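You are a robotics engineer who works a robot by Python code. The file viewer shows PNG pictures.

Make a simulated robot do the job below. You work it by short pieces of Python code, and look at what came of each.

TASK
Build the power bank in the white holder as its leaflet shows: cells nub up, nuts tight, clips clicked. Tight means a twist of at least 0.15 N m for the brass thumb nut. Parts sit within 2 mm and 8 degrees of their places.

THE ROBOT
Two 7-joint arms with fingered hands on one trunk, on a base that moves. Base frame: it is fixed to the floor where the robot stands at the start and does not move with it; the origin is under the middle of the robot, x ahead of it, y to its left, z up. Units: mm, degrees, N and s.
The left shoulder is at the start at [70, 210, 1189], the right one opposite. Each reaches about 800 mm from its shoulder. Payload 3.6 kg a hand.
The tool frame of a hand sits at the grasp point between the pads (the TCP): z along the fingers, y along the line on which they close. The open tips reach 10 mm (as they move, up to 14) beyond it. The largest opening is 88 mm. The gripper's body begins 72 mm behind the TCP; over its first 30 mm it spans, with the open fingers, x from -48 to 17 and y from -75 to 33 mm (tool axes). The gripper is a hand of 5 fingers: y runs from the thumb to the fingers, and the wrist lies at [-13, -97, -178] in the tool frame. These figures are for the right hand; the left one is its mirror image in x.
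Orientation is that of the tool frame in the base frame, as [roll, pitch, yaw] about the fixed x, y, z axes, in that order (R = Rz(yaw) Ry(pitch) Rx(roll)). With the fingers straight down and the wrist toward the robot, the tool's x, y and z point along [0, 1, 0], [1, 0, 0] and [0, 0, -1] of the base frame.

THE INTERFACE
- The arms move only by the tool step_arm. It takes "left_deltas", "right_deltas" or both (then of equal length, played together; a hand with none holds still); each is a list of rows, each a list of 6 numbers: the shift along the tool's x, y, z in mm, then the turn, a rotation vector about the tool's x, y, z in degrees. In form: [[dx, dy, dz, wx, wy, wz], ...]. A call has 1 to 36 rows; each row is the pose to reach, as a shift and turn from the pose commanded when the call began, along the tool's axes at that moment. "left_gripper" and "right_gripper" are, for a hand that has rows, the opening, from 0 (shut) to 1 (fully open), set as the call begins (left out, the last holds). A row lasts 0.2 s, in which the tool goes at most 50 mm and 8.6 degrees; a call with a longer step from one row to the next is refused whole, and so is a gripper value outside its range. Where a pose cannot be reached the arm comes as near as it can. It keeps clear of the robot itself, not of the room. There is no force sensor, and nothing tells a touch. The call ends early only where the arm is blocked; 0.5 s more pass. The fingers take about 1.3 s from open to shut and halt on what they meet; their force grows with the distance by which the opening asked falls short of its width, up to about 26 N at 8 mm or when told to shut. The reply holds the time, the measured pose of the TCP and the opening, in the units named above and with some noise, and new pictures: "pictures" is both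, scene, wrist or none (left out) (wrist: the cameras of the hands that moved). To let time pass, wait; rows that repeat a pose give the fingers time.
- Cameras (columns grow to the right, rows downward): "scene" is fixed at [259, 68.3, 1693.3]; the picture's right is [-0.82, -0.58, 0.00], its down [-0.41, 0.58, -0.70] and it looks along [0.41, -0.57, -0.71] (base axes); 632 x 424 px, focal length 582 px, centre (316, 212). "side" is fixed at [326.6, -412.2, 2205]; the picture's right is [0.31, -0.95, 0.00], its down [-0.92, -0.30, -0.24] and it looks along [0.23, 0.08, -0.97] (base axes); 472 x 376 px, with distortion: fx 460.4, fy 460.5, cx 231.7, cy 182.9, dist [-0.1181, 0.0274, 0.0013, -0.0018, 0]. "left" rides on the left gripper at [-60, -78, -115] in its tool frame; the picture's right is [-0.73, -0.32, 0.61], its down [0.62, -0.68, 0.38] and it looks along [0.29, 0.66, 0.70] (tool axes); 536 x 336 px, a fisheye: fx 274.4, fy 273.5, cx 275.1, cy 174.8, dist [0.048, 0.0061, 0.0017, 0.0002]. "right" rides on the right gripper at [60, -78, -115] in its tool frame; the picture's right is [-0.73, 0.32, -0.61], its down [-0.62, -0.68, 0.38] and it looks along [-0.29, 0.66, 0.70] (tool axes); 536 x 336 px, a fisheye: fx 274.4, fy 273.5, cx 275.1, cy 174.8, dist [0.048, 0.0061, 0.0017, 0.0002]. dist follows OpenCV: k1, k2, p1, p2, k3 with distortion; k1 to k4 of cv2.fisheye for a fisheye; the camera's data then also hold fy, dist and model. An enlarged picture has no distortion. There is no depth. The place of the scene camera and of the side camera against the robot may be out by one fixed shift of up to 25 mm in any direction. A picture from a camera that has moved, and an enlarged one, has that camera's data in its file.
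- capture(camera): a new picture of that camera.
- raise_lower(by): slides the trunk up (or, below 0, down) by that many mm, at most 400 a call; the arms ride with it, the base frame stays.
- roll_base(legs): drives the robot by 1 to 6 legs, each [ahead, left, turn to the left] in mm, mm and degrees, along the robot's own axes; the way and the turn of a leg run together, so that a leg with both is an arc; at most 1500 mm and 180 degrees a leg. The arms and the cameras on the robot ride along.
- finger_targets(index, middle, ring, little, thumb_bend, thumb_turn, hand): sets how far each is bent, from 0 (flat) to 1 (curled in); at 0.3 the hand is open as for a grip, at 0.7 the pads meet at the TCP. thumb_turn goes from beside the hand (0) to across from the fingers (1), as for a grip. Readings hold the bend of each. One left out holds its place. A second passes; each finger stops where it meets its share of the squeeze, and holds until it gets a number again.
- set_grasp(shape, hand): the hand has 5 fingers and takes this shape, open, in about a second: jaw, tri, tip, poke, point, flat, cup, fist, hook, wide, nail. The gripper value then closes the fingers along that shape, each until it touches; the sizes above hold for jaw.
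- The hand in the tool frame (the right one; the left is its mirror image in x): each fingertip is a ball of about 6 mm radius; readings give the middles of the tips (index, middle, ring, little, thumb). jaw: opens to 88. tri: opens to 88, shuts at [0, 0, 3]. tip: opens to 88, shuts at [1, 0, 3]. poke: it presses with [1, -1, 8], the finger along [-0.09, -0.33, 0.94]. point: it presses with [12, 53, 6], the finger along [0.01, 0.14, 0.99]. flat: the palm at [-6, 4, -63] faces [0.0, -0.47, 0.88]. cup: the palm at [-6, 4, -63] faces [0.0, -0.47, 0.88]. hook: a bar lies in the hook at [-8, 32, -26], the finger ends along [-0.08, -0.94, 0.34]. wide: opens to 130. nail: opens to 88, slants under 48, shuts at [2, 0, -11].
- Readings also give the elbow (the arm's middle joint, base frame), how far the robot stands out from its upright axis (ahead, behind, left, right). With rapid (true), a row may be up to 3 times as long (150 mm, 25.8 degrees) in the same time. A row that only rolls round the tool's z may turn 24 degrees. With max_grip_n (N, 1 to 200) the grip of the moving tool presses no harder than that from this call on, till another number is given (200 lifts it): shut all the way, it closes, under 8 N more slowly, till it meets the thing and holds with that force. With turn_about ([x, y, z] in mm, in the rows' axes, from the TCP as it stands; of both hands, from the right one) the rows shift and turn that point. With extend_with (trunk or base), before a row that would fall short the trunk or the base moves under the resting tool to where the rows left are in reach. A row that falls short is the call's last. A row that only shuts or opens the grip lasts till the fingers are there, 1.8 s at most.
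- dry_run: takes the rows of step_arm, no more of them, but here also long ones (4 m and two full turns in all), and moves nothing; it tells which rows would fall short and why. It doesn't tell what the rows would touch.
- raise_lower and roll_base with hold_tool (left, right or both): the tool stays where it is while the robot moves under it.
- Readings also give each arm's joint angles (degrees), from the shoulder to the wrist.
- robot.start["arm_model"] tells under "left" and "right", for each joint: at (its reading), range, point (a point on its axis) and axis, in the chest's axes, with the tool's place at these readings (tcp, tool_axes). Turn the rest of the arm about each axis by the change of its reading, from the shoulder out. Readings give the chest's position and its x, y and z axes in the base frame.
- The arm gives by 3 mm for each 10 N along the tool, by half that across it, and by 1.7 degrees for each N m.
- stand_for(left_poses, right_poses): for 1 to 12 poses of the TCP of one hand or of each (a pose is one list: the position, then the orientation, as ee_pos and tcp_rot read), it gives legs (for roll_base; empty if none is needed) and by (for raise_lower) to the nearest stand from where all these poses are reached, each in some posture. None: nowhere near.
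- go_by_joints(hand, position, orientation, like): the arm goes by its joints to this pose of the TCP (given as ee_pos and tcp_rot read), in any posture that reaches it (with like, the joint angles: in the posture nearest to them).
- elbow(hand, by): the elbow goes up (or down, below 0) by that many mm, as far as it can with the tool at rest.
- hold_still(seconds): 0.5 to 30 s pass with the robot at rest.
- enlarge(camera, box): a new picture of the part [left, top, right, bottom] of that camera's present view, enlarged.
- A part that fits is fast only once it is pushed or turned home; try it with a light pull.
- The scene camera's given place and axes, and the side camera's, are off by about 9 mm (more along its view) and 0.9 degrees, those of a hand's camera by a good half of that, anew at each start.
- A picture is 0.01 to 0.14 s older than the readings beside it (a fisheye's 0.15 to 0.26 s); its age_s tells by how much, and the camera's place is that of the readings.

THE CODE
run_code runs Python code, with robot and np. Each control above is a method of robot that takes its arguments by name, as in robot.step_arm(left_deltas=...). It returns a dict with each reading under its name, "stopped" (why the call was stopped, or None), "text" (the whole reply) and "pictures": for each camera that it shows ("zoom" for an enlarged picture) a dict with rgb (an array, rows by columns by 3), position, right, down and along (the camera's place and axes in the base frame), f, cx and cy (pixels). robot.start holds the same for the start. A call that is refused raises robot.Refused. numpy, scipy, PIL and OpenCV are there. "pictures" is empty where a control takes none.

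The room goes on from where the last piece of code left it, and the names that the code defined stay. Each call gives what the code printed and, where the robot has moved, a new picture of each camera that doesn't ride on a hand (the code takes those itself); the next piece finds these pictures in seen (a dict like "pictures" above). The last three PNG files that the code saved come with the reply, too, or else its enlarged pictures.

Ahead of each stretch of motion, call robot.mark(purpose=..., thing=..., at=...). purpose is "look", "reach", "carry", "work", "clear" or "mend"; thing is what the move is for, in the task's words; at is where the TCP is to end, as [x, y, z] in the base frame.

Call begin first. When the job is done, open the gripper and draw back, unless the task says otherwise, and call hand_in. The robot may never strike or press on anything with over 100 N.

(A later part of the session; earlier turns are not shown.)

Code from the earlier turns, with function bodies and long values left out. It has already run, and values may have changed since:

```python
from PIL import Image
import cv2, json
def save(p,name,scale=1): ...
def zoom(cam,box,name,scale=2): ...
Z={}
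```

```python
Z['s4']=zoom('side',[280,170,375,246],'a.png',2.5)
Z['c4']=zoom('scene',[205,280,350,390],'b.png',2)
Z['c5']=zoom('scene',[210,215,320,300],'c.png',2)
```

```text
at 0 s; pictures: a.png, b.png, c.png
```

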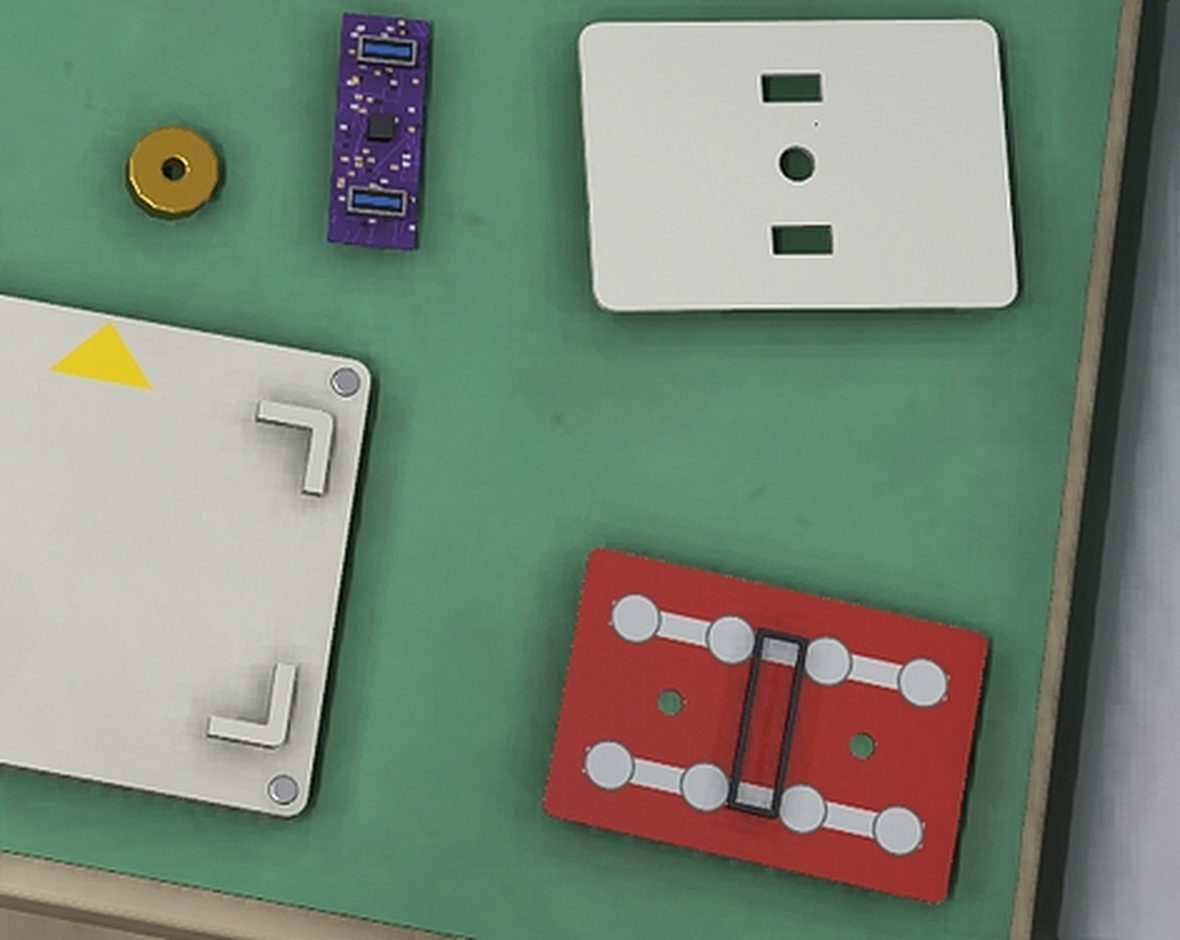

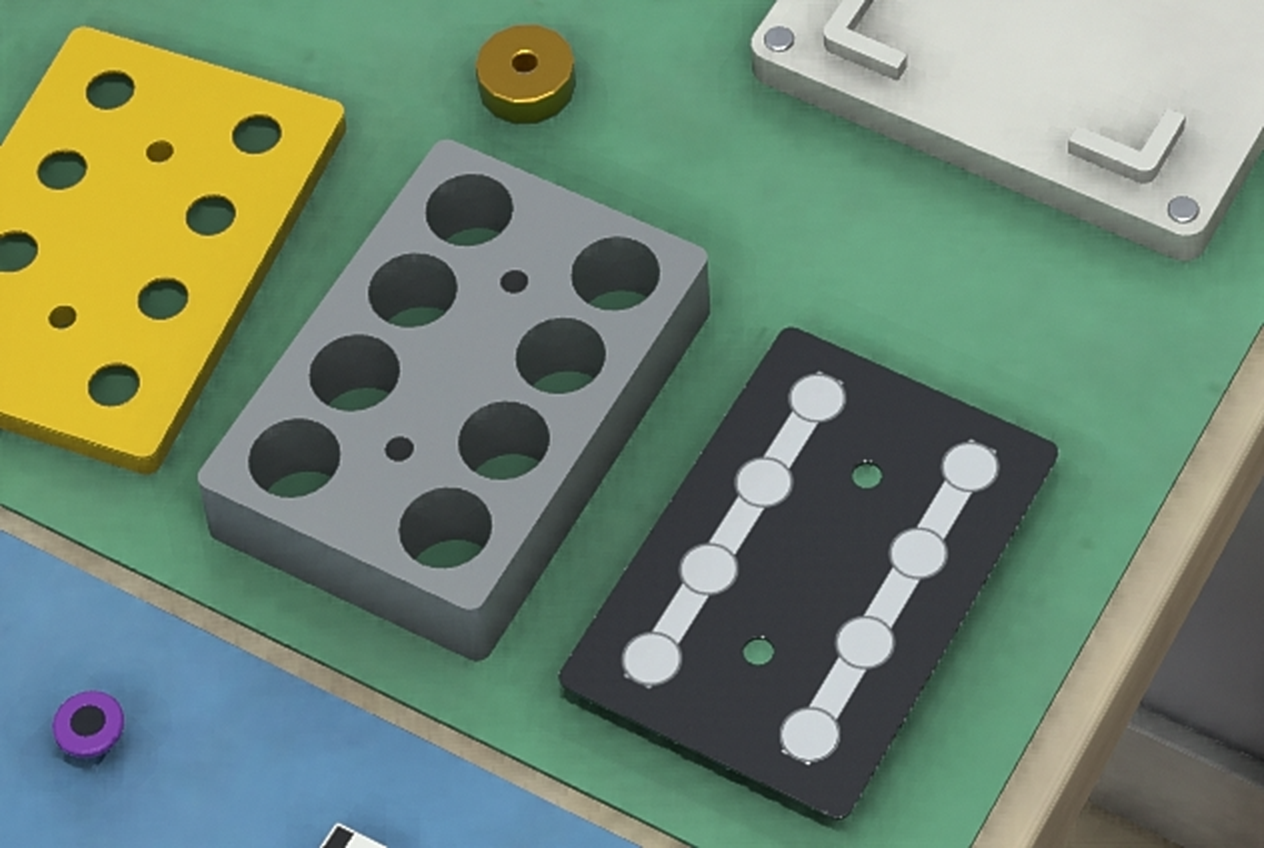

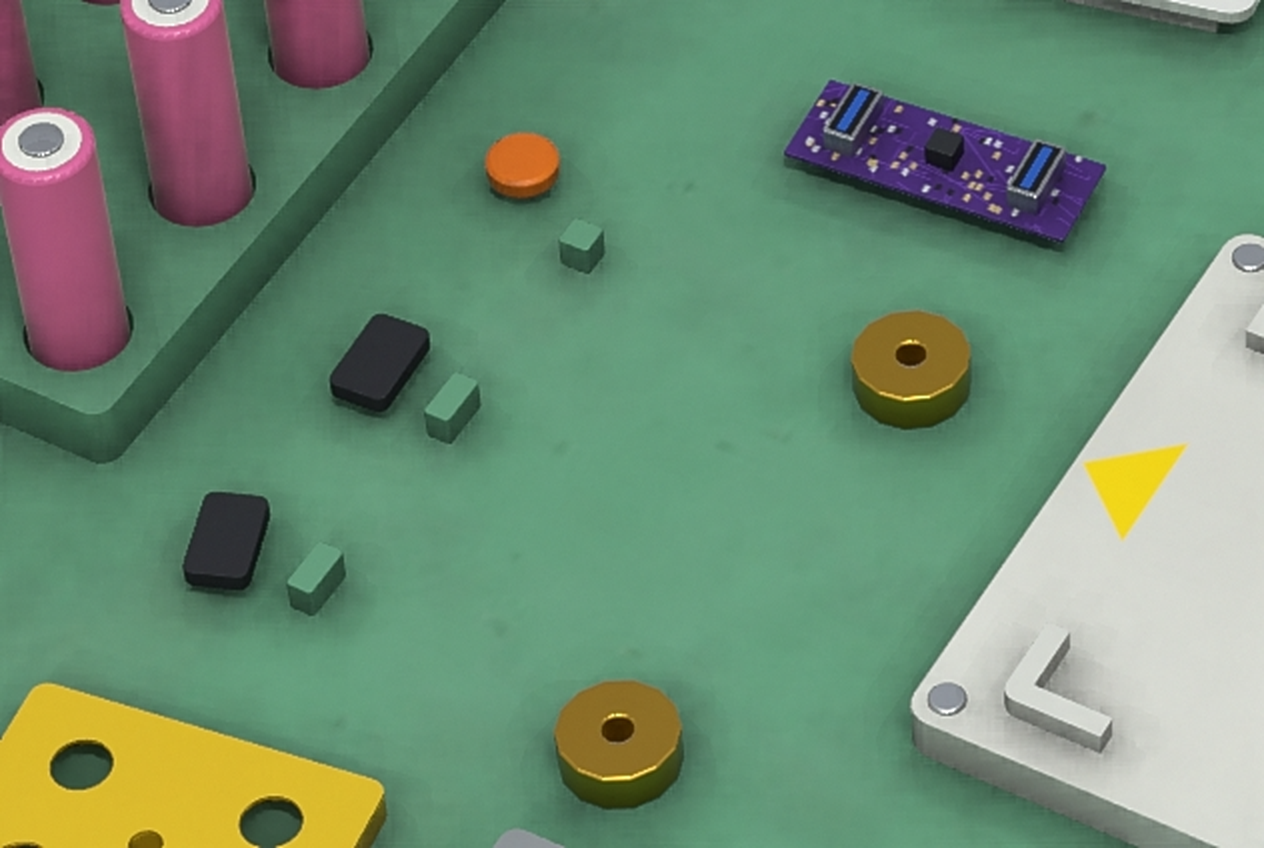

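```python
from scipy.spatial.transform import Rotation as Rot
from scipy.optimize import least_squares
np.set_printoptions(precision=2,suppress=True,linewidth=160)
def camR(p): return np.array([p['right'],p['down'],p['along']],float).T
def ray(p,uv,s=1):
    u=(uv[0]+0.5)/s-0.5; v=(uv[1]+0.5)/s-0.5
    x=(u-p['cx'])/p['f']; y=(v-p['cy'])/p.get('fy',p['f'])
    if p.get('model')=='fisheye':
        q=cv2.fisheye.undistortPoints(np.array([[[x,y]]],float),np.eye(3),np.array(p['dist'],float))[0,0]; x,y=q
    elif p.get('model')=='radial':
        q=cv2.undistortPoints(np.array([[[x,y]]],float),np.eye(3),np.array(p['dist'],float))[0,0]; x,y=q
    d=camR(p)@np.array([x,y,1.]); return np.array(p['position'],float),d/np.linalg.norm(d)
def tri(rays):
    A=np.zeros((3,3));b=np.zeros(3)
    for o,d in rays:
        M=np.eye(3)-np.outer(d,d);A+=M;b+=M@o
    X=np.linalg.solve(A,b)
    return X,[float(np.linalg.norm(np.cross(X-o,d))) for o,d in rays]
for k in Z: print(k,{a:b for a,b in Z[k].items() if a!='rgb'})
M={'yh1':(('s1',274,706),('c1',775,664)),'yh2':(('s1',473,715),('c1',873,498)),
'yF1':(('s1',229,630),('c1',674,683)),'yF4':(('s1',525,643),('c1',823,436)),'yN1':(('s1',221,778),('c1',826,731)),'yN4':(('s1',519,791),('c1',969,481)),
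'post1':(('s1',399,124),('c1',291,224)),'post2':(('s1',600,160),('c1',429,80)),
'gh1':(('s3',249,250),('c4',399,448)),'gh2':(('s3',440,282),('c4',514,281)),
'bh1':(('s3',181,600),('c4',758,651)),'bh2':(('s3',372,636),('c4',866,474)),
'nut1':(('s3',702,205),('c4',525,61)),'nut2':(('s3',1105,290),('c5',911,353)),
'hFL':(('s3',795,417),('c3',358,650)),'hNL':(('s3',723,828),('c3',654,775)),'hFR':(('s4',345,381),('c3',529,400)),'hNR':(('s4',283,789),('c3',811,509)),
'rh1':(('s4',669,702),('c3',809,298)),'rh2':(('s4',862,745),('c3',867,215)),'lid':(('s4',797,163),('c3',469,145)),
'cF1':(('s1',949,203),('c2',291,574)),'cF2':(('s1',1123,235),('c2',372,490)),'cF3':(('s2',301,138),('c2',447,410)),'cF4':(('s2',465,166),('c2',521,333)),
'cN1':(('s1',915,399),('c2',425,629)),'cN2':(('s1',1092,431),('c2',503,543)),'cN3':(('s2',272,321),('c2',577,459)),'cN4':(('s2',437,352),('c2',650,381)),
'btn':(('s2',207,571),('c5',522,159)),'cap1':(('s1',760,657),('c5',227,535)),'cap2':(('s1',964,699),('c5',380,357)),
'chip':(('s4',382,125),('c5',944,141)),
'matFL':(('s1',240,75),('c1',97,535)),
'slFL':(('s2',663,224),('c2',626,238)),'slFR':(('s2',1066,179),('c2',700,57)),'slNR':(('s2',1121,446),('c2',896,76)),'slNL':(('s2',713,497),('c2',833,264)),
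}
P0={}
for k,obs in M.items():
    X,e=tri([ray(Z[n],(u,v),2.5 if n[0]=='s' else 2) for n,u,v in obs]); P0[k]=X; print(k,X,np.round(e,1))
```

```text
s1 {'position': array([ 326.6, -412.2, 2205. ]), 'right': array([ 0.31, -0.95,  0.  ]), 'down': array([-0.92, -0.3 , -0.24]), 'along': array([ 0.23,  0.08, -0.97]), 'f': 2384.4, 'cx': 113.8, 'cy': 432.8, 'age_s': 0.101}
s2 {'position': array([ 326.6, -412.2, 2205. ]), 'right': array([ 0.31, -0.95,  0.  ]), 'down': array([-0.92, -0.3 , -0.24]), 'along': array([ 0.23,  0.08, -0.97]), 'f': 2227.6, 'cx': -258.7, 'cy': 360.3, 'age_s': 0.101}
s3 {'position': array([ 326.6, -412.2, 2205. ]), 'right': array([ 0.31, -0.95,  0.  ]), 'down': array([-0.92, -0.3 , -0.24]), 'along': array([ 0.23,  0.08, -0.97]), 'f': 2272.5, 'cx': 132.4, 'cy': 113.3, 'age_s': 0.101}
c1 {'position': array([ 259. ,   68.3, 1693.3]), 'right': array([-0.82, -0.58,  0.  ]), 'down': array([-0.41,  0.58, -0.7 ]), 'along': array([ 0.41, -0.57, -0.71]), 'f': 2245.1, 'cx': 820.9, 'cy': -88.7, 'age_s': 0.098}
c2 {'position': array([ 259. ,   68.3, 1693.3]), 'right': array([-0.82, -0.58,  0.  ]), 'down': array([-0.41,  0.58, -0.7 ]), 'along': array([ 0.41, -0.57, -0.71]), 'f': 1764.0, 'cx': 546.2, 'cy': 263.5, 'age_s': 0.098}
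c3 {'position': array([ 259. ,   68.3, 1693.3]), 'right': array([-0.82, -0.58,  0.  ]), 'down': array([-0.41,  0.58, -0.7 ]), 'along': array([ 0.41, -0.57, -0.71]), 'f': 1646.4, 'cx': 234.0, 'cy': 118.7, 'age_s': 0.098}
s4 {'position': array([ 326.6, -412.2, 2205. ]), 'right': array([ 0.31, -0.95,  0.  ]), 'down': array([-0.92, -0.3 , -0.24]), 'along': array([ 0.23,  0.08, -0.97]), 'f': 2237.6, 'cx': -235.2, 'cy': 64.6, 'age_s': 0.101}
c4 {'position': array([ 259. ,   68.3, 1693.3]), 'right': array([-0.82, -0.58,  0.  ]), 'down': array([-0.41,  0.58, -0.7 ]), 'along': array([ 0.41, -0.57, -0.71]), 'f': 2245.1, 'cx': 464.4, 'cy': -262.1, 'age_s': 0.098}
c5 {'position': array([ 259. ,   68.3, 1693.3]), 'right': array([-0.82, -0.58,  0.  ]), 'down': array([-0.41,  0.58, -0.7 ]), 'along': array([ 0.41, -0.57, -0.71]), 'f': 2905.5, 'cx': 570.4, 'cy': -15.0, 'age_s': 0.098}
yh1 [ 729.01 -276.23  875.42] [3.8 3.8]
yh2 [ 741.4  -321.12  875.62] [3.8 3.8]
yF1 [ 743.56 -260.25  875.07] [3.9 3.9]
yF4 [ 761.96 -327.25  875.92] [3.9 3.9]
yN1 [ 708.5  -270.04  875.33] [3.8 3.8]
yN4 [ 727.12 -337.01  875.56] [3.8 3.8]
post1 [ 846.06 -267.07  951.05] [4.2 4.2]
post2 [ 851.94 -312.9   951.19] [4.2 4.2]
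gh1 [ 642.09 -287.04  889.11] [3.6 3.6]
gh2 [ 648.79 -332.93  889.27] [3.5 3.5]
bh1 [ 558.24 -298.02  876.28] [3.1 3.1]
bh2 [ 564.18 -343.88  877.24] [3.3 3.3]
nut1 [ 689.77 -386.39  877.83] [3.7 3.7]
nut2 [ 699.88 -484.92  878.07] [3.7 3.7]
hFL [ 645.96 -423.35  880.02] [3.5 3.5]
hNL [ 545.88 -436.67  880.44] [3.2 3.2]
hFR [ 661.37 -539.05  880.38] [3.8 3.8]
hNR [ 561.19 -552.53  880.58] [3.3 3.3]
rh1 [ 610.82 -634.32  878.53] [3.8 3.8]
rh2 [ 615.26 -680.77  878.33] [3.8 3.8]
lid [ 749.14 -629.06  878.35] [4.2 4.2]
cF1 [ 873.34 -390.58  935.29] [4. 4.]
cF2 [ 878.22 -430.47  935.52] [4.1 4.1]
cF3 [ 884.1  -470.5   934.93] [4.3 4.3]
cF4 [ 889.32 -510.47  935.17] [4.1 4.1]
cN1 [ 825.43 -397.04  935.34] [3.9 3.9]
cN2 [ 830.99 -437.2   934.69] [4.1 4.1]
cN3 [ 836.16 -476.9   935.54] [4.1 4.1]
cN4 [ 840.98 -516.92  935.39] [4. 4.]
btn [ 791.41 -482.95  875.42] [4. 4.]
cap1 [ 775.94 -380.64  875.38] [3.7 3.7]
cap2 [ 781.1  -428.97  875.37] [3.8 3.8]
chip [ 725.73 -529.99  880.16] [3.8 3.8]
matFL [ 880.21 -217.21  867.94] [4.1 4.1]
slFL [ 886.65 -559.37  942.22] [4. 4.]
slFR [ 929.82 -649.08  940.06] [4.5 4.5]
slNR [ 866.71 -677.83  942.13] [4.2 4.2]
slNL [ 823.88 -588.69  941.78] [4.1 4.1]
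at 0 s; pictures: none, as the robot has not moved
```

```python
rs=[robot.capture(camera='right') for i in range(8)]
print(rs[0].keys()); print(rs[0]['text'])
for r in rs: 
    p=r['pictures']['right']; print(r.get('right_ee_pos'),r.get('right_tcp_rot'),p['position'],np.round(p['along'],4).tolist())
save(rs[0]['pictures']['right'],'a.png',2)
r=robot.capture(camera='left'); save(r['pictures']['left'],'b.png',2)
r=robot.capture(camera='side'); save(r['pictures']['side'],'c.png',2)
```

```text
dict_keys(['stopped', 'text', 'taken', 'pictures'])
taken
None None [ 269.  -390.9 1326.3] [0.6576, -0.2894, -0.6955]
None None [ 269.  -390.9 1326.3] [0.6576, -0.2894, -0.6955]
None None [ 269.  -390.9 1326.3] [0.6576, -0.2894, -0.6955]
None None [ 269.  -390.9 1326.3] [0.6576, -0.2894, -0.6955]
None None [ 269.  -390.9 1326.3] [0.6576, -0.2894, -0.6955]
None None [ 269.  -390.9 1326.3] [0.6576, -0.2894, -0.6955]
None None [ 269.  -390.9 1326.3] [0.6576, -0.2894, -0.6955]
None None [ 269.  -390.9 1326.3] [0.6576, -0.2894, -0.6955]
at 0 s; pictures: a.png, b.png, c.png
```

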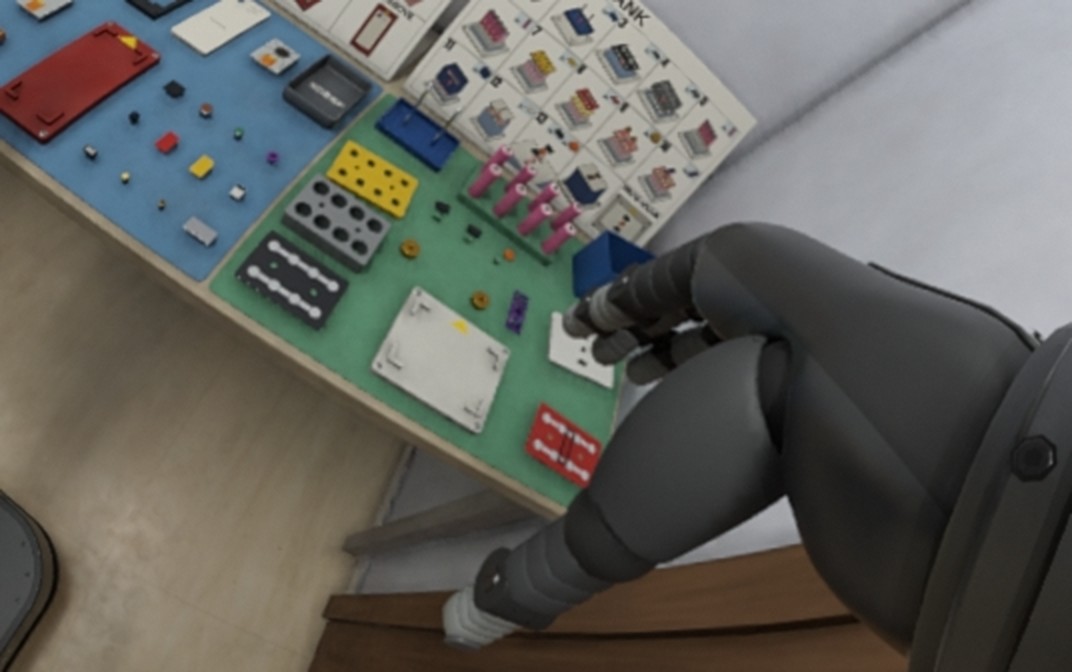

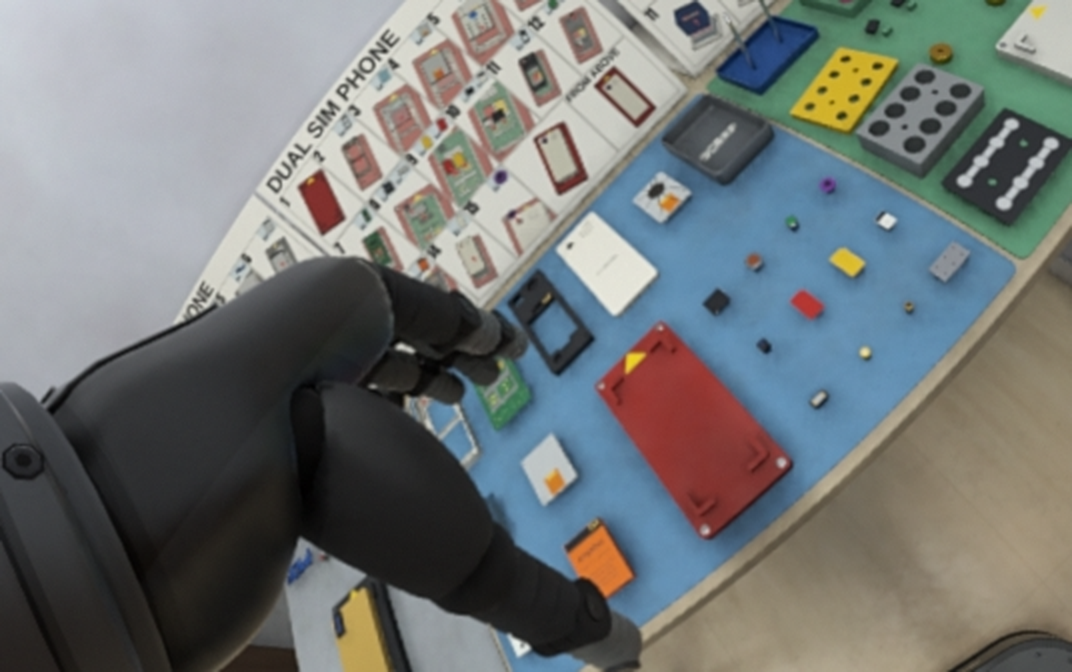

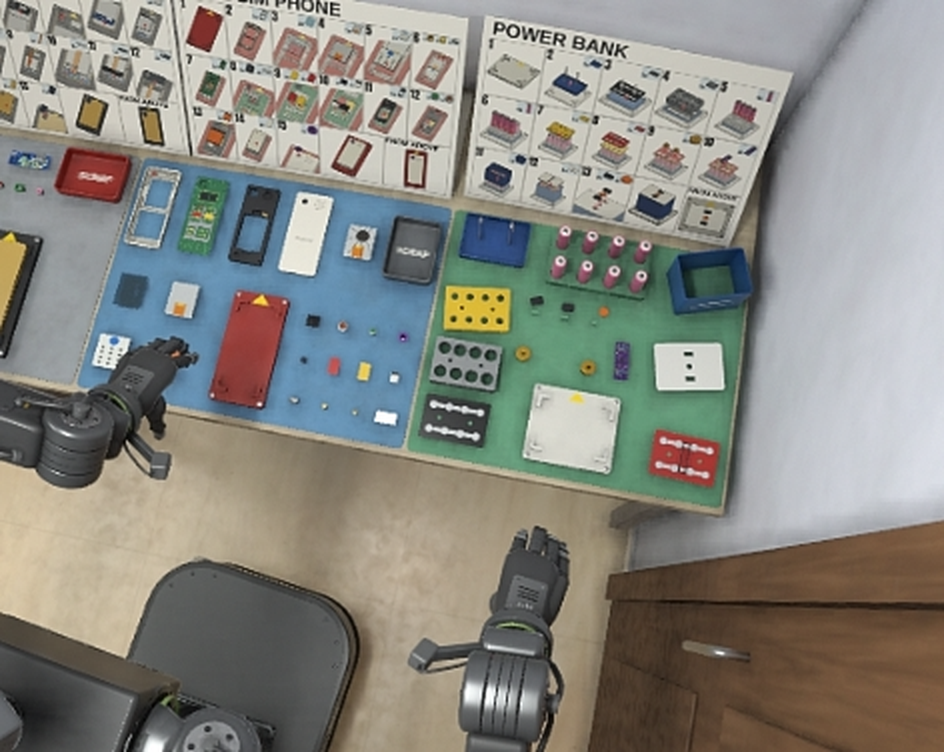

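```python
S0=robot.start
sd=S0['pictures']['side']; sc=S0['pictures']['scene']
def onz(p,uv,z,s=1):
    o,d=ray(p,uv,s); return o+d*(z-o[2])/d[2]
for nm,uv,z in [('door floor',(608,577),0),('door floor2',(586,750),0),('wall floor',(630,545),0),('table NR',(724,513),866),('table near L',(200,420),866),('table FR',(760,170),866),('base front',(215,562),250),('base fr r',(352,640),250),('base l',(150,595),250)]:
    print(nm,onz(sd,uv,z,2))
print('handle',tri([ray(sd,(685,647),2),ray(sc,(531,222))]),tri([ray(sd,(745,655),2),ray(sc,(543,190))]))
print('leaflet TR',tri([ray(sd,(792,72),2),ray(sc,(164,30))]))
print('leaflet BR',tri([ray(sd,(732,243),2),ray(sc,(240,153))]))
print('leaflet BL',tri([ray(sd,(464,195),2),ray(sc,(105,293))]))
AM=S0['arm_model']
def fk(q,side='right',full=False):
    m=AM[side]; R=np.eye(3); t=np.zeros(3); pts=[]
    for i in range(7):
        a=np.array(m['axis'][i]);a=a/np.linalg.norm(a);p=np.array(m['point'][i])
        pts.append(R@p+t)
        Ri=Rot.from_rotvec(a*np.radians(q[i]-m['at'][i])).as_matrix()
        t=R@(p-Ri@p)+t; R=R@Ri
    P=R@np.array(m['tcp'])+t; Rt=R@np.array(m['tool_axes']).T
    return (P,Rt,pts) if full else (P,Rt)
print(fk(AM['right']['at'],full=True))
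def Rdown(yaw): return Rot.from_euler('xyz',[180,0,90+yaw],degrees=True).as_matrix()
def pose(p,yaw): return list(map(float,p))+[180,0,90+yaw]
poses=[pose([604,-488,880],7.5),pose([604,-488,1010],7.5),pose([849,-290,940],7.5),pose([561,-321,878],7.5),pose([889,-510,930],7.5),pose([876,-619,935],25),pose([613,-657,878],5),pose([749,-629,878],18),pose([604,-488,950],60),pose([604,-488,950],-45)]
print(robot.stand_for(right_poses=poses))
r=robot.enlarge(camera='right',box=[170,130,270,220]); p=r['pictures']['zoom']; print({a:b for a,b in p.items() if a!='rgb'},p['rgb'].shape,r['text']); save(p,'a.png',2)
```

```text
door floor [ 467.55 -723.32    0.  ]
door floor2 [  77.94 -788.05    0.  ]
wall floor [ 555.23 -752.15    0.  ]
table NR [ 551.86 -738.    866.  ]
table near L [441.37  39.42 866.  ]
table FR [1102.67 -660.64  866.  ]
base front [221.79 103.97 250.  ]
base fr r [ 164.78 -223.27  250.  ]
base l [112.85 210.26 250.  ]
handle (array([ 353.92, -707.71,  972.9 ]), [4.3208312538880325, 4.320831253887964]) (array([ 365.54, -783.44,  984.47]), [2.611867145419954, 2.6118671454199793])
leaflet TR (array([1107.65, -619.4 , 1134.65]), [3.0791581734684543, 3.0791581734681994])
leaflet BR (array([ 962.25, -642.26,  878.83]), [4.299285445676033, 4.2992854456763485])
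leaflet BL (array([ 906.7 , -220.05,  876.52]), [4.519720068948836, 4.5197200689487715])
(array([ 343.9, -446.9,   24.6]), array([[-0.,  1.,  0.],
       [ 1.,  0., -0.],
       [-0.,  0., -1.]]), [array([  68.1, -140.6,    0.5]), array([  68.1, -208.6,    0.6]), array([  34.3, -291.5,   21.7]), array([ -20. , -491.3,   85.9]), array([  66. , -498.9,  131.6]), array([ 246.6, -459.1,  202.2]), array([ 279.8, -459.2,  158.4])])
{'stopped': None, 'text': 'legs: [[450.0, -150.0, 0.0]]\nby: 200.0', 'legs': [[450.0, -150.0, 0.0]], 'by': 200.0, 'pictures': {}}
{'position': array([ 269. , -390.9, 1326.3]), 'right': array([ 0.32, -0.73,  0.61]), 'down': array([-0.68, -0.62, -0.38]), 'along': array([ 0.66, -0.29, -0.7 ]), 'f': 1393.1, 'cx': 561.5, 'cy': 266.8, 'age_s': 0.223} (536, 536, 3) 5.08 times; it has an f, cx and cy of its own
at 0 s; pictures: scene, side, a.png
```

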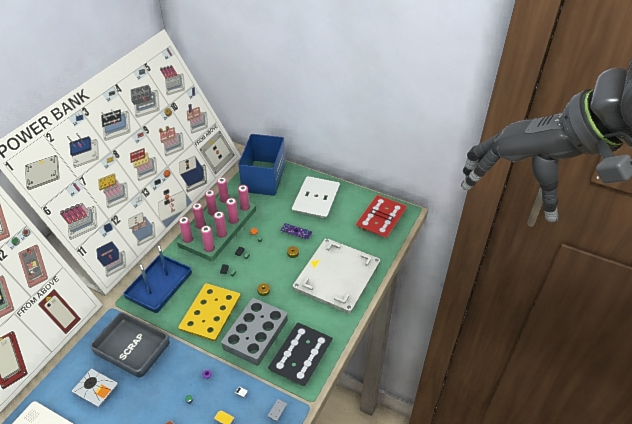

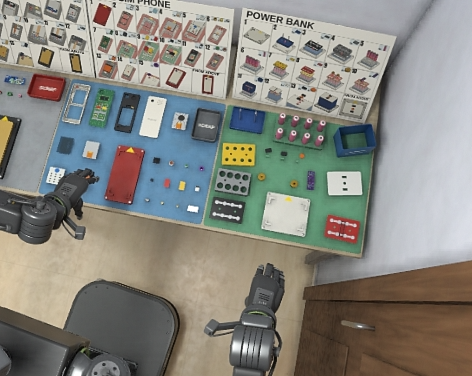

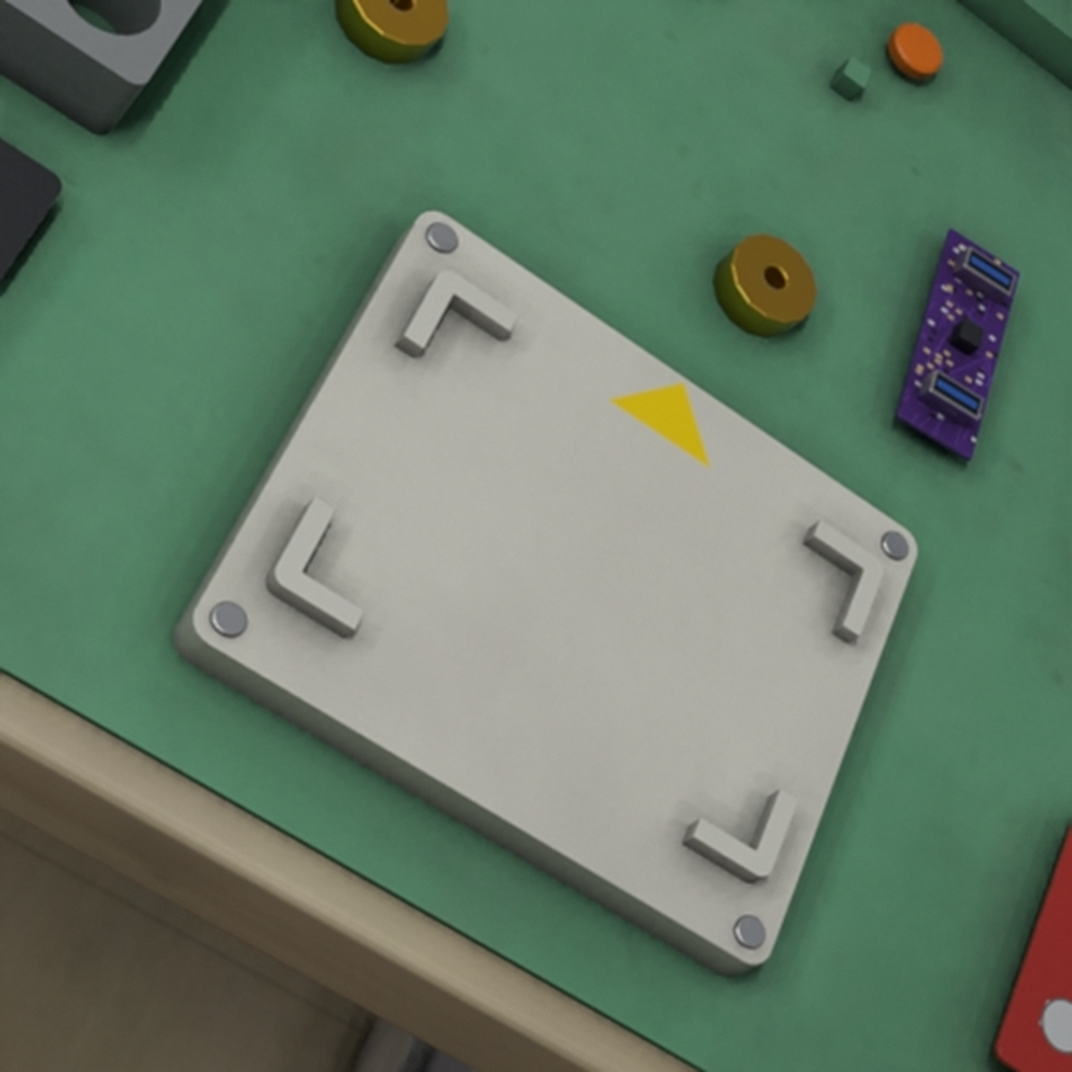

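```python
def mk(side):
    m=AM[side]
    A=np.array(m['axis'],float);A/=np.linalg.norm(A,axis=1)[:,None]
    return A,np.array(m['point'],float),np.array(m['at'],float),np.array(m['tcp'],float),Rot.from_matrix(np.array(m['tool_axes']).T).as_matrix(),np.array(m['range'],float)
KM={s:mk(s) for s in('left','right')}
def rodb(a,th):
    K=np.array([[0,-a[2],a[1]],[a[2],0,-a[0]],[-a[1],a[0],0]])
    return np.eye(3)[None]+np.sin(th)[:,None,None]*K[None]+(1-np.cos(th))[:,None,None]*(K@K)[None]
def fkb(Q,side='right'):
    A,Pn,at,tcp,Rt,rg=KM[side]; N=len(Q)
    R=np.tile(np.eye(3),(N,1,1));t=np.zeros((N,3));pts=[];axs=[]
    for i in range(7):
        pts.append(R@Pn[i]+t);axs.append(R@A[i])
        Ri=rodb(A[i],np.radians(Q[:,i]-at[i]))
        t=np.einsum('nij,nj->ni',R,Pn[i]-Ri@Pn[i])+t;R=R@Ri
    return R@tcp+t,R@Rt,np.stack(pts,1),np.stack(axs,1)
def ikb(P,R,Q,side='right',it=40):
    rg=KM[side][5];Q=Q.copy()
    for k in range(it):
        p,Rr,pts,axs=fkb(Q,side)
        e=np.concatenate([(P-p)/300,Rot.from_matrix(R@Rr.transpose(0,2,1)).as_rotvec()],1)
        J=np.concatenate([np.cross(axs,p[:,None]-pts)/300,axs],2).transpose(0,2,1)
        dq=np.einsum('nji,nj->ni',J,np.linalg.solve(J@J.transpose(0,2,1)+1e-3*np.eye(6),e[...,None])[...,0])
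        n=np.abs(dq).max(1,keepdims=True);dq*=np.minimum(1,0.4/np.maximum(n,1e-9))
        Q=np.clip(Q+np.degrees(dq),rg[:,0],rg[:,1])
    p,Rr,pts,axs=fkb(Q,side)
    err=np.linalg.norm(P-p,axis=1)+300*np.linalg.norm(Rot.from_matrix(R@Rr.transpose(0,2,1)).as_rotvec(),axis=1)
    return Q,err,pts
def Rz(a): return Rot.from_euler('z',a,degrees=True).as_matrix()
rng=np.random.default_rng(0)
seeds=np.array([[rng.uniform(20,160),rng.uniform(0,130),rng.uniform(-140,40),rng.uniform(50,120),rng.uniform(40,150),rng.uniform(-75,0),rng.uniform(-60,110)] for i in range(60)])
def wall_d(p): return (p[...,1]-(-745+0.1317*(p[...,0]-552)))*0.991
def best(stand,p,R,ret=False):
    c=np.array([stand[0],stand[1],stand[3]]);Rc=Rz(stand[2])
    Q,err,pts=ikb(Rc.T@(np.array(p)-c),Rc.T@R,seeds)
    rg=KM['right'][5];mar=np.minimum(Q-rg[:,0],rg[:,1]-Q).min(1)
    W=pts@Rc.T+c; wd=wall_d(W[:,3])
    ok=(err<1)&(wd>120)
    if not ok.any(): return (-1,None,None) if ret else -1
    i=np.argmax(np.where(ok,mar,-9))
    return (mar[i],Q[i],W[i,3]) if ret else mar[i]
tasks={'hold':([604,-488,885],7.5),'holdHi':([604,-488,1040],7.5),'tray':([849,-290,940],7.5),'black':([561,-321,878],7.5),'cell':([889,-510,930],7.5),'cellHi':([889,-510,1000],7.5),'sleeve':([876,-619,935],25),'red':([613,-657,878],5),'lid':([749,-629,878],18)}
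import time;t0=time.time()
for st in [(bx,by,h,z) for bx in(200,260,320) for by in(-100,-200,-280) for h in(0,) for z in(1189,1290,1390)]:
    print(st,[int(best(st,p,Rdown(y))) for p,y in tasks.values()],[int(best(st,[604,-488,960],Rdown(y))) for y in(-60,-30,45,75,105)])
print(time.time()-t0)
```

```text
(200, -100, 0, 1189) [21, 16, 35, 0, 40, 35, -1, 50, 40] [6, 10, 31, 20, 2]
(200, -100, 0, 1290) [33, 18, 40, 14, 9, 36, -1, 55, 36] [3, 17, 38, 28, 13]
(200, -100, 0, 1390) [51, 26, 49, 34, -1, -1, -1, 52, -1] [11, 27, 51, 37, 19]
(200, -200, 0, 1189) [10, -1, 32, 1, 40, 36, 28, 18, 10] [6, -1, 16, 0, 0]
(200, -200, 0, 1290) [21, -1, 38, 11, 45, 43, -1, 26, 37] [0, -1, 11, 3, 0]
(200, -200, 0, 1390) [41, 15, 38, 27, -1, 38, -1, 53, 40] [5, 10, 17, 13, 3]
(200, -280, 0, 1189) [-1, -1, 31, 8, 16, 12, 6, 4, 0] [0, -1, -1, 0, 0]
(200, -280, 0, 1290) [13, -1, 33, 11, 46, 23, 25, 18, 18] [0, -1, 0, 1, 0]
(200, -280, 0, 1390) [31, 0, 24, 20, 16, 46, -1, 35, 38] [1, 4, 15, 2, 0]
(260, -100, 0, 1189) [13, 7, 32, -1, 41, 35, 23, 41, 43] [0, -1, 21, 27, 0]
(260, -100, 0, 1290) [25, 9, 36, 7, 50, 43, -1, 54, 51] [-1, 8, 28, 34, 13]
(260, -100, 0, 1390) [43, 17, 39, 27, 30, 51, -1, 63, 25] [5, 22, 41, 36, 24]
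(260, -200, 0, 1189) [0, -1, 29, -1, 18, 13, 11, 16, 12] [-1, -1, 6, 0, 0]
(260, -200, 0, 1290) [14, -1, 32, 8, 46, 25, 32, 30, 26] [-1, -1, 7, 5, 0]
(260, -200, 0, 1390) [33, 6, 37, 28, 51, 45, -1, 39, 42] [0, 12, 24, 17, 0]
(260, -280, 0, 1189) [-1, -1, 26, -1, 1, -1, -1, 2, -1] [-1, -1, -1, 0, 0]
(260, -280, 0, 1290) [11, -1, 30, 10, 17, 5, 11, 19, 14] [-1, -1, 0, 0, 0]
(260, -280, 0, 1390) [30, 1, 34, 21, 42, 24, 31, 34, 35] [0, 11, 20, 4, 0]
(320, -100, 0, 1189) [6, -1, 28, -1, 41, 34, 33, 33, 45] [-1, -1, 13, 23, 14]
(320, -100, 0, 1290) [19, 1, 33, 2, 51, 45, 34, 48, 57] [0, 0, 21, 30, 21]
(320, -100, 0, 1390) [37, 11, 36, 23, 59, 53, -1, 63, 49] [10, 16, 34, 43, 28]
(320, -200, 0, 1189) [-1, -1, 23, -1, 0, -1, 0, 16, 9] [-1, -1, -1, 0, 0]
(320, -200, 0, 1290) [8, -1, 27, 3, 24, 10, 18, 18, 25] [-1, -1, 4, 5, 0]
(320, -200, 0, 1390) [27, -1, 32, 23, 48, 31, 38, 29, 38] [4, 9, 14, 20, 0]
(320, -280, 0, 1189) [-1, -1, 24, -1, -1, -1, -1, 5, 3] [-1, -1, -1, -1, 0]
(320, -280, 0, 1290) [3, -1, 25, 9, 9, -1, 4, 19, 12] [-1, -1, -1, 0, 0]
(320, -280, 0, 1390) [24, -1, 27, 25, 28, 15, 22, 29, 33] [0, 9, 14, 4, 0]
7.075425148010254
at 0 s; pictures: none, as the robot has not moved
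```

```python
from scipy import ndimage as ndi
CORR={c:np.zeros(6) for c in('scene','side','right','left')}   # rotvec(rad, cam frame), shift (mm, cam frame)
def ortho(R): return Rot.from_matrix(R).as_matrix()
def cpose(p,corr=None,extra=None):
    c=CORR[p['cam']] if corr is None else corr
    if extra is None: extra=p.get('extra')
    if extra is not None: c=c+extra
    R=ortho(camR(p)); return R@Rot.from_rotvec(c[:3]).as_matrix(), np.array(p['position'],float)+R@c[3:]
def proj(p,X,RT=None):
    R,t=cpose(p) if RT is None else RT
    Y=(np.atleast_2d(X)-t)@R; x=Y[:,:2]/Y[:,2:3]
    if p.get('model')=='fisheye':
        r=np.linalg.norm(Y[:,:2],axis=1);th=np.arctan2(r,Y[:,2]);k=p['dist']
        x=Y[:,:2]*(th*(1+k[0]*th**2+k[1]*th**4+k[2]*th**6+k[3]*th**8)/np.maximum(r,1e-9))[:,None]
    elif p.get('model')=='radial':
        k=p['dist'];r2=(x**2).sum(1);x=x*(1+k[0]*r2+k[1]*r2**2)[:,None]
    return x*np.array([p['f'],p.get('fy',p['f'])])+np.array([p['cx'],p['cy']])-PO
PO=0.5   # array index = picture coordinate - PO
def rays(p,uv,RT=None):
    R,t=cpose(p) if RT is None else RT
    uv=np.atleast_2d(uv).astype(float)+PO
    x=(uv-np.array([p['cx'],p['cy']]))/np.array([p['f'],p.get('fy',p['f'])])
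    if p.get('model')=='fisheye': x=cv2.fisheye.undistortPoints(x[None],np.eye(3),np.array(p['dist'],float))[0]
    elif p.get('model')=='radial': x=cv2.undistortPoints(x[None],np.eye(3),np.array(p['dist'],float))[:,0].reshape(-1,2)
    d=np.c_[x,np.ones(len(x))]@R.T
    return t,d/np.linalg.norm(d,axis=1)[:,None]
def back(p,uv,z,RT=None):
    t,d=rays(p,uv,RT); return t+d*((z-t[2])/d[:,2])[:,None]
SHOT=[0]
def cap(cam):
    p=robot.capture(camera=cam)['pictures'][cam]; p['cam']=cam; p['shot']=SHOT[0]; return p
def zbox(cam,box):
    p=robot.enlarge(camera=cam,box=[int(round(b)) for b in box])['pictures']['zoom']; p['cam']=cam; p['shot']=SHOT[0]; return p
def zat(full,X,half,hz=None):
    X=np.array(X,float); hz=half*0.3 if hz is None else hz
    a=np.linspace(0,2*np.pi,16,endpoint=False)
    pts=np.concatenate([X+np.c_[half*np.cos(a),half*np.sin(a),np.full(16,s*hz)] for s in(-1,1)])
    uv=proj(full,pts);H,W=full['rgb'].shape[:2]
    lo=np.maximum(uv.min(0),0);hi=np.minimum(uv.max(0),[W,H])
    if (hi-lo).min()<12: return None
    return zbox(full['cam'],[lo[0],lo[1],hi[0],hi[1]])
CEN={'holder':(P0['hFL']+P0['hNR'])/2,'yellow':(P0['yh1']+P0['yh2'])/2,'grey':(P0['gh1']+P0['gh2'])/2,'black':(P0['bh1']+P0['bh2'])/2,'red':(P0['rh1']+P0['rh2'])/2,'lid':P0['lid'],
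 'tray':(P0['post1']+P0['post2'])/2-[0,0,45],'cellsL':(P0['cF1']+P0['cN2'])/2,'cellsR':(P0['cF3']+P0['cN4'])/2,'sleeve':(P0['slFL']+P0['slNR'])/2-[0,0,25],'caps':np.array([770,-430,875.]),'nuts':np.array([695,-436,878.]),'board':P0['chip']}
FULL0={c:cap(c) for c in('scene','side','right','left')}
ST={}
for c in FULL0:
    for k,X in CEN.items():
        try:
            p=zat(FULL0[c],X,90 if k=='holder' else 72,45 if k in('tray','sleeve') else 15)
        except Exception as e: print(c,k,e);p=None
        if p is not None: ST[c,k]=p
print({k:(v['rgb'].shape[:2],v['f']) for k,v in ST.items()})
def sheet(ps,name,w=400,cols=4):
    ims=[Image.fromarray(p['rgb'] if isinstance(p,dict) else p) for p in ps]
    ims=[i.resize((int(i.width*w/max(i.size)),int(i.height*w/max(i.size))),Image.LANCZOS) for i in ims]
    h=max(i.height for i in ims);rows=(len(ims)+cols-1)//cols
    S=Image.new('RGB',(w*min(cols,len(ims)),h*rows))
    for n,i in enumerate(ims): S.paste(i,((n%cols)*w,(n//cols)*h))
    S.save(name)
sheet([ST['right',k] for k in('tray','yellow','black','grey','caps','cellsL')],'a.png',520,3)
sheet([ST['left',k] for k in('tray','yellow','black','grey') if ('left',k) in ST],'b.png',536,2)
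```

```text
{('scene', 'holder'): ((424, 632), 2774.9), ('scene', 'yellow'): ((424, 632), 3087.1), ('scene', 'grey'): ((424, 632), 2940.1), ('scene', 'black'): ((424, 632), 2774.9), ('scene', 'red'): ((424, 632), 3920.1), ('scene', 'lid'): ((424, 632), 4185.9), ('scene', 'tray'): ((424, 632), 2546.0), ('scene', 'cellsL'): ((424, 632), 3686.0), ('scene', 'cellsR'): ((424, 632), 3920.1), ('scene', 'sleeve'): ((424, 632), 3126.1), ('scene', 'caps'): ((424, 632), 3579.2), ('scene', 'nuts'): ((424, 632), 3430.1), ('scene', 'board'): ((424, 632), 3799.5), ('side', 'holder'): ((376, 472), 2778.5), ('side', 'yellow'): ((376, 472), 3530.0), ('side', 'grey'): ((376, 472), 3462.2), ('side', 'black'): ((376, 472), 3462.2), ('side', 'red'): ((376, 472), 3408.6), ('side', 'lid'): ((376, 472), 3492.6), ('side', 'tray'): ((376, 472), 3056.8), ('side', 'cellsL'): ((376, 472), 3486.5), ('side', 'cellsR'): ((376, 472), 3408.6), ('side', 'sleeve'): ((376, 472), 3028.8), ('side', 'caps'): ((376, 472), 3587.4), ('side', 'nuts'): ((376, 472), 3523.7), ('side', 'board'): ((376, 472), 3511.2), ('right', 'holder'): ((536, 536), 1641.0), ('right', 'yellow'): ((536, 536), 1992.8), ('right', 'grey'): ((536, 536), 1724.2), ('right', 'black'): ((536, 536), 1541.1), ('right', 'red'): ((536, 536), 1999.5), ('right', 'lid'): ((536, 536), 1999.5), ('right', 'tray'): ((536, 536), 1775.7), ('right', 'cellsL'): ((536, 536), 1999.5), ('right', 'cellsR'): ((536, 536), 1999.5), ('right', 'sleeve'): ((536, 536), 1999.5), ('right', 'caps'): ((536, 536), 1999.5), ('right', 'nuts'): ((536, 536), 1999.5), ('right', 'board'): ((536, 536), 1999.5), ('left', 'holder'): ((536, 536), 1031.0), ('left', 'yellow'): ((536, 536), 1198.1), ('left', 'grey'): ((536, 536), 892.5), ('left', 'black'): ((536, 536), 785.3), ('left',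 'tray'): ((536, 536), 1375.4), ('left', 'caps'): ((536, 536), 1161.9), ('left', 'nuts'): ((536, 536), 887.8)}
at 0 s; pictures: a.png, b.png
```

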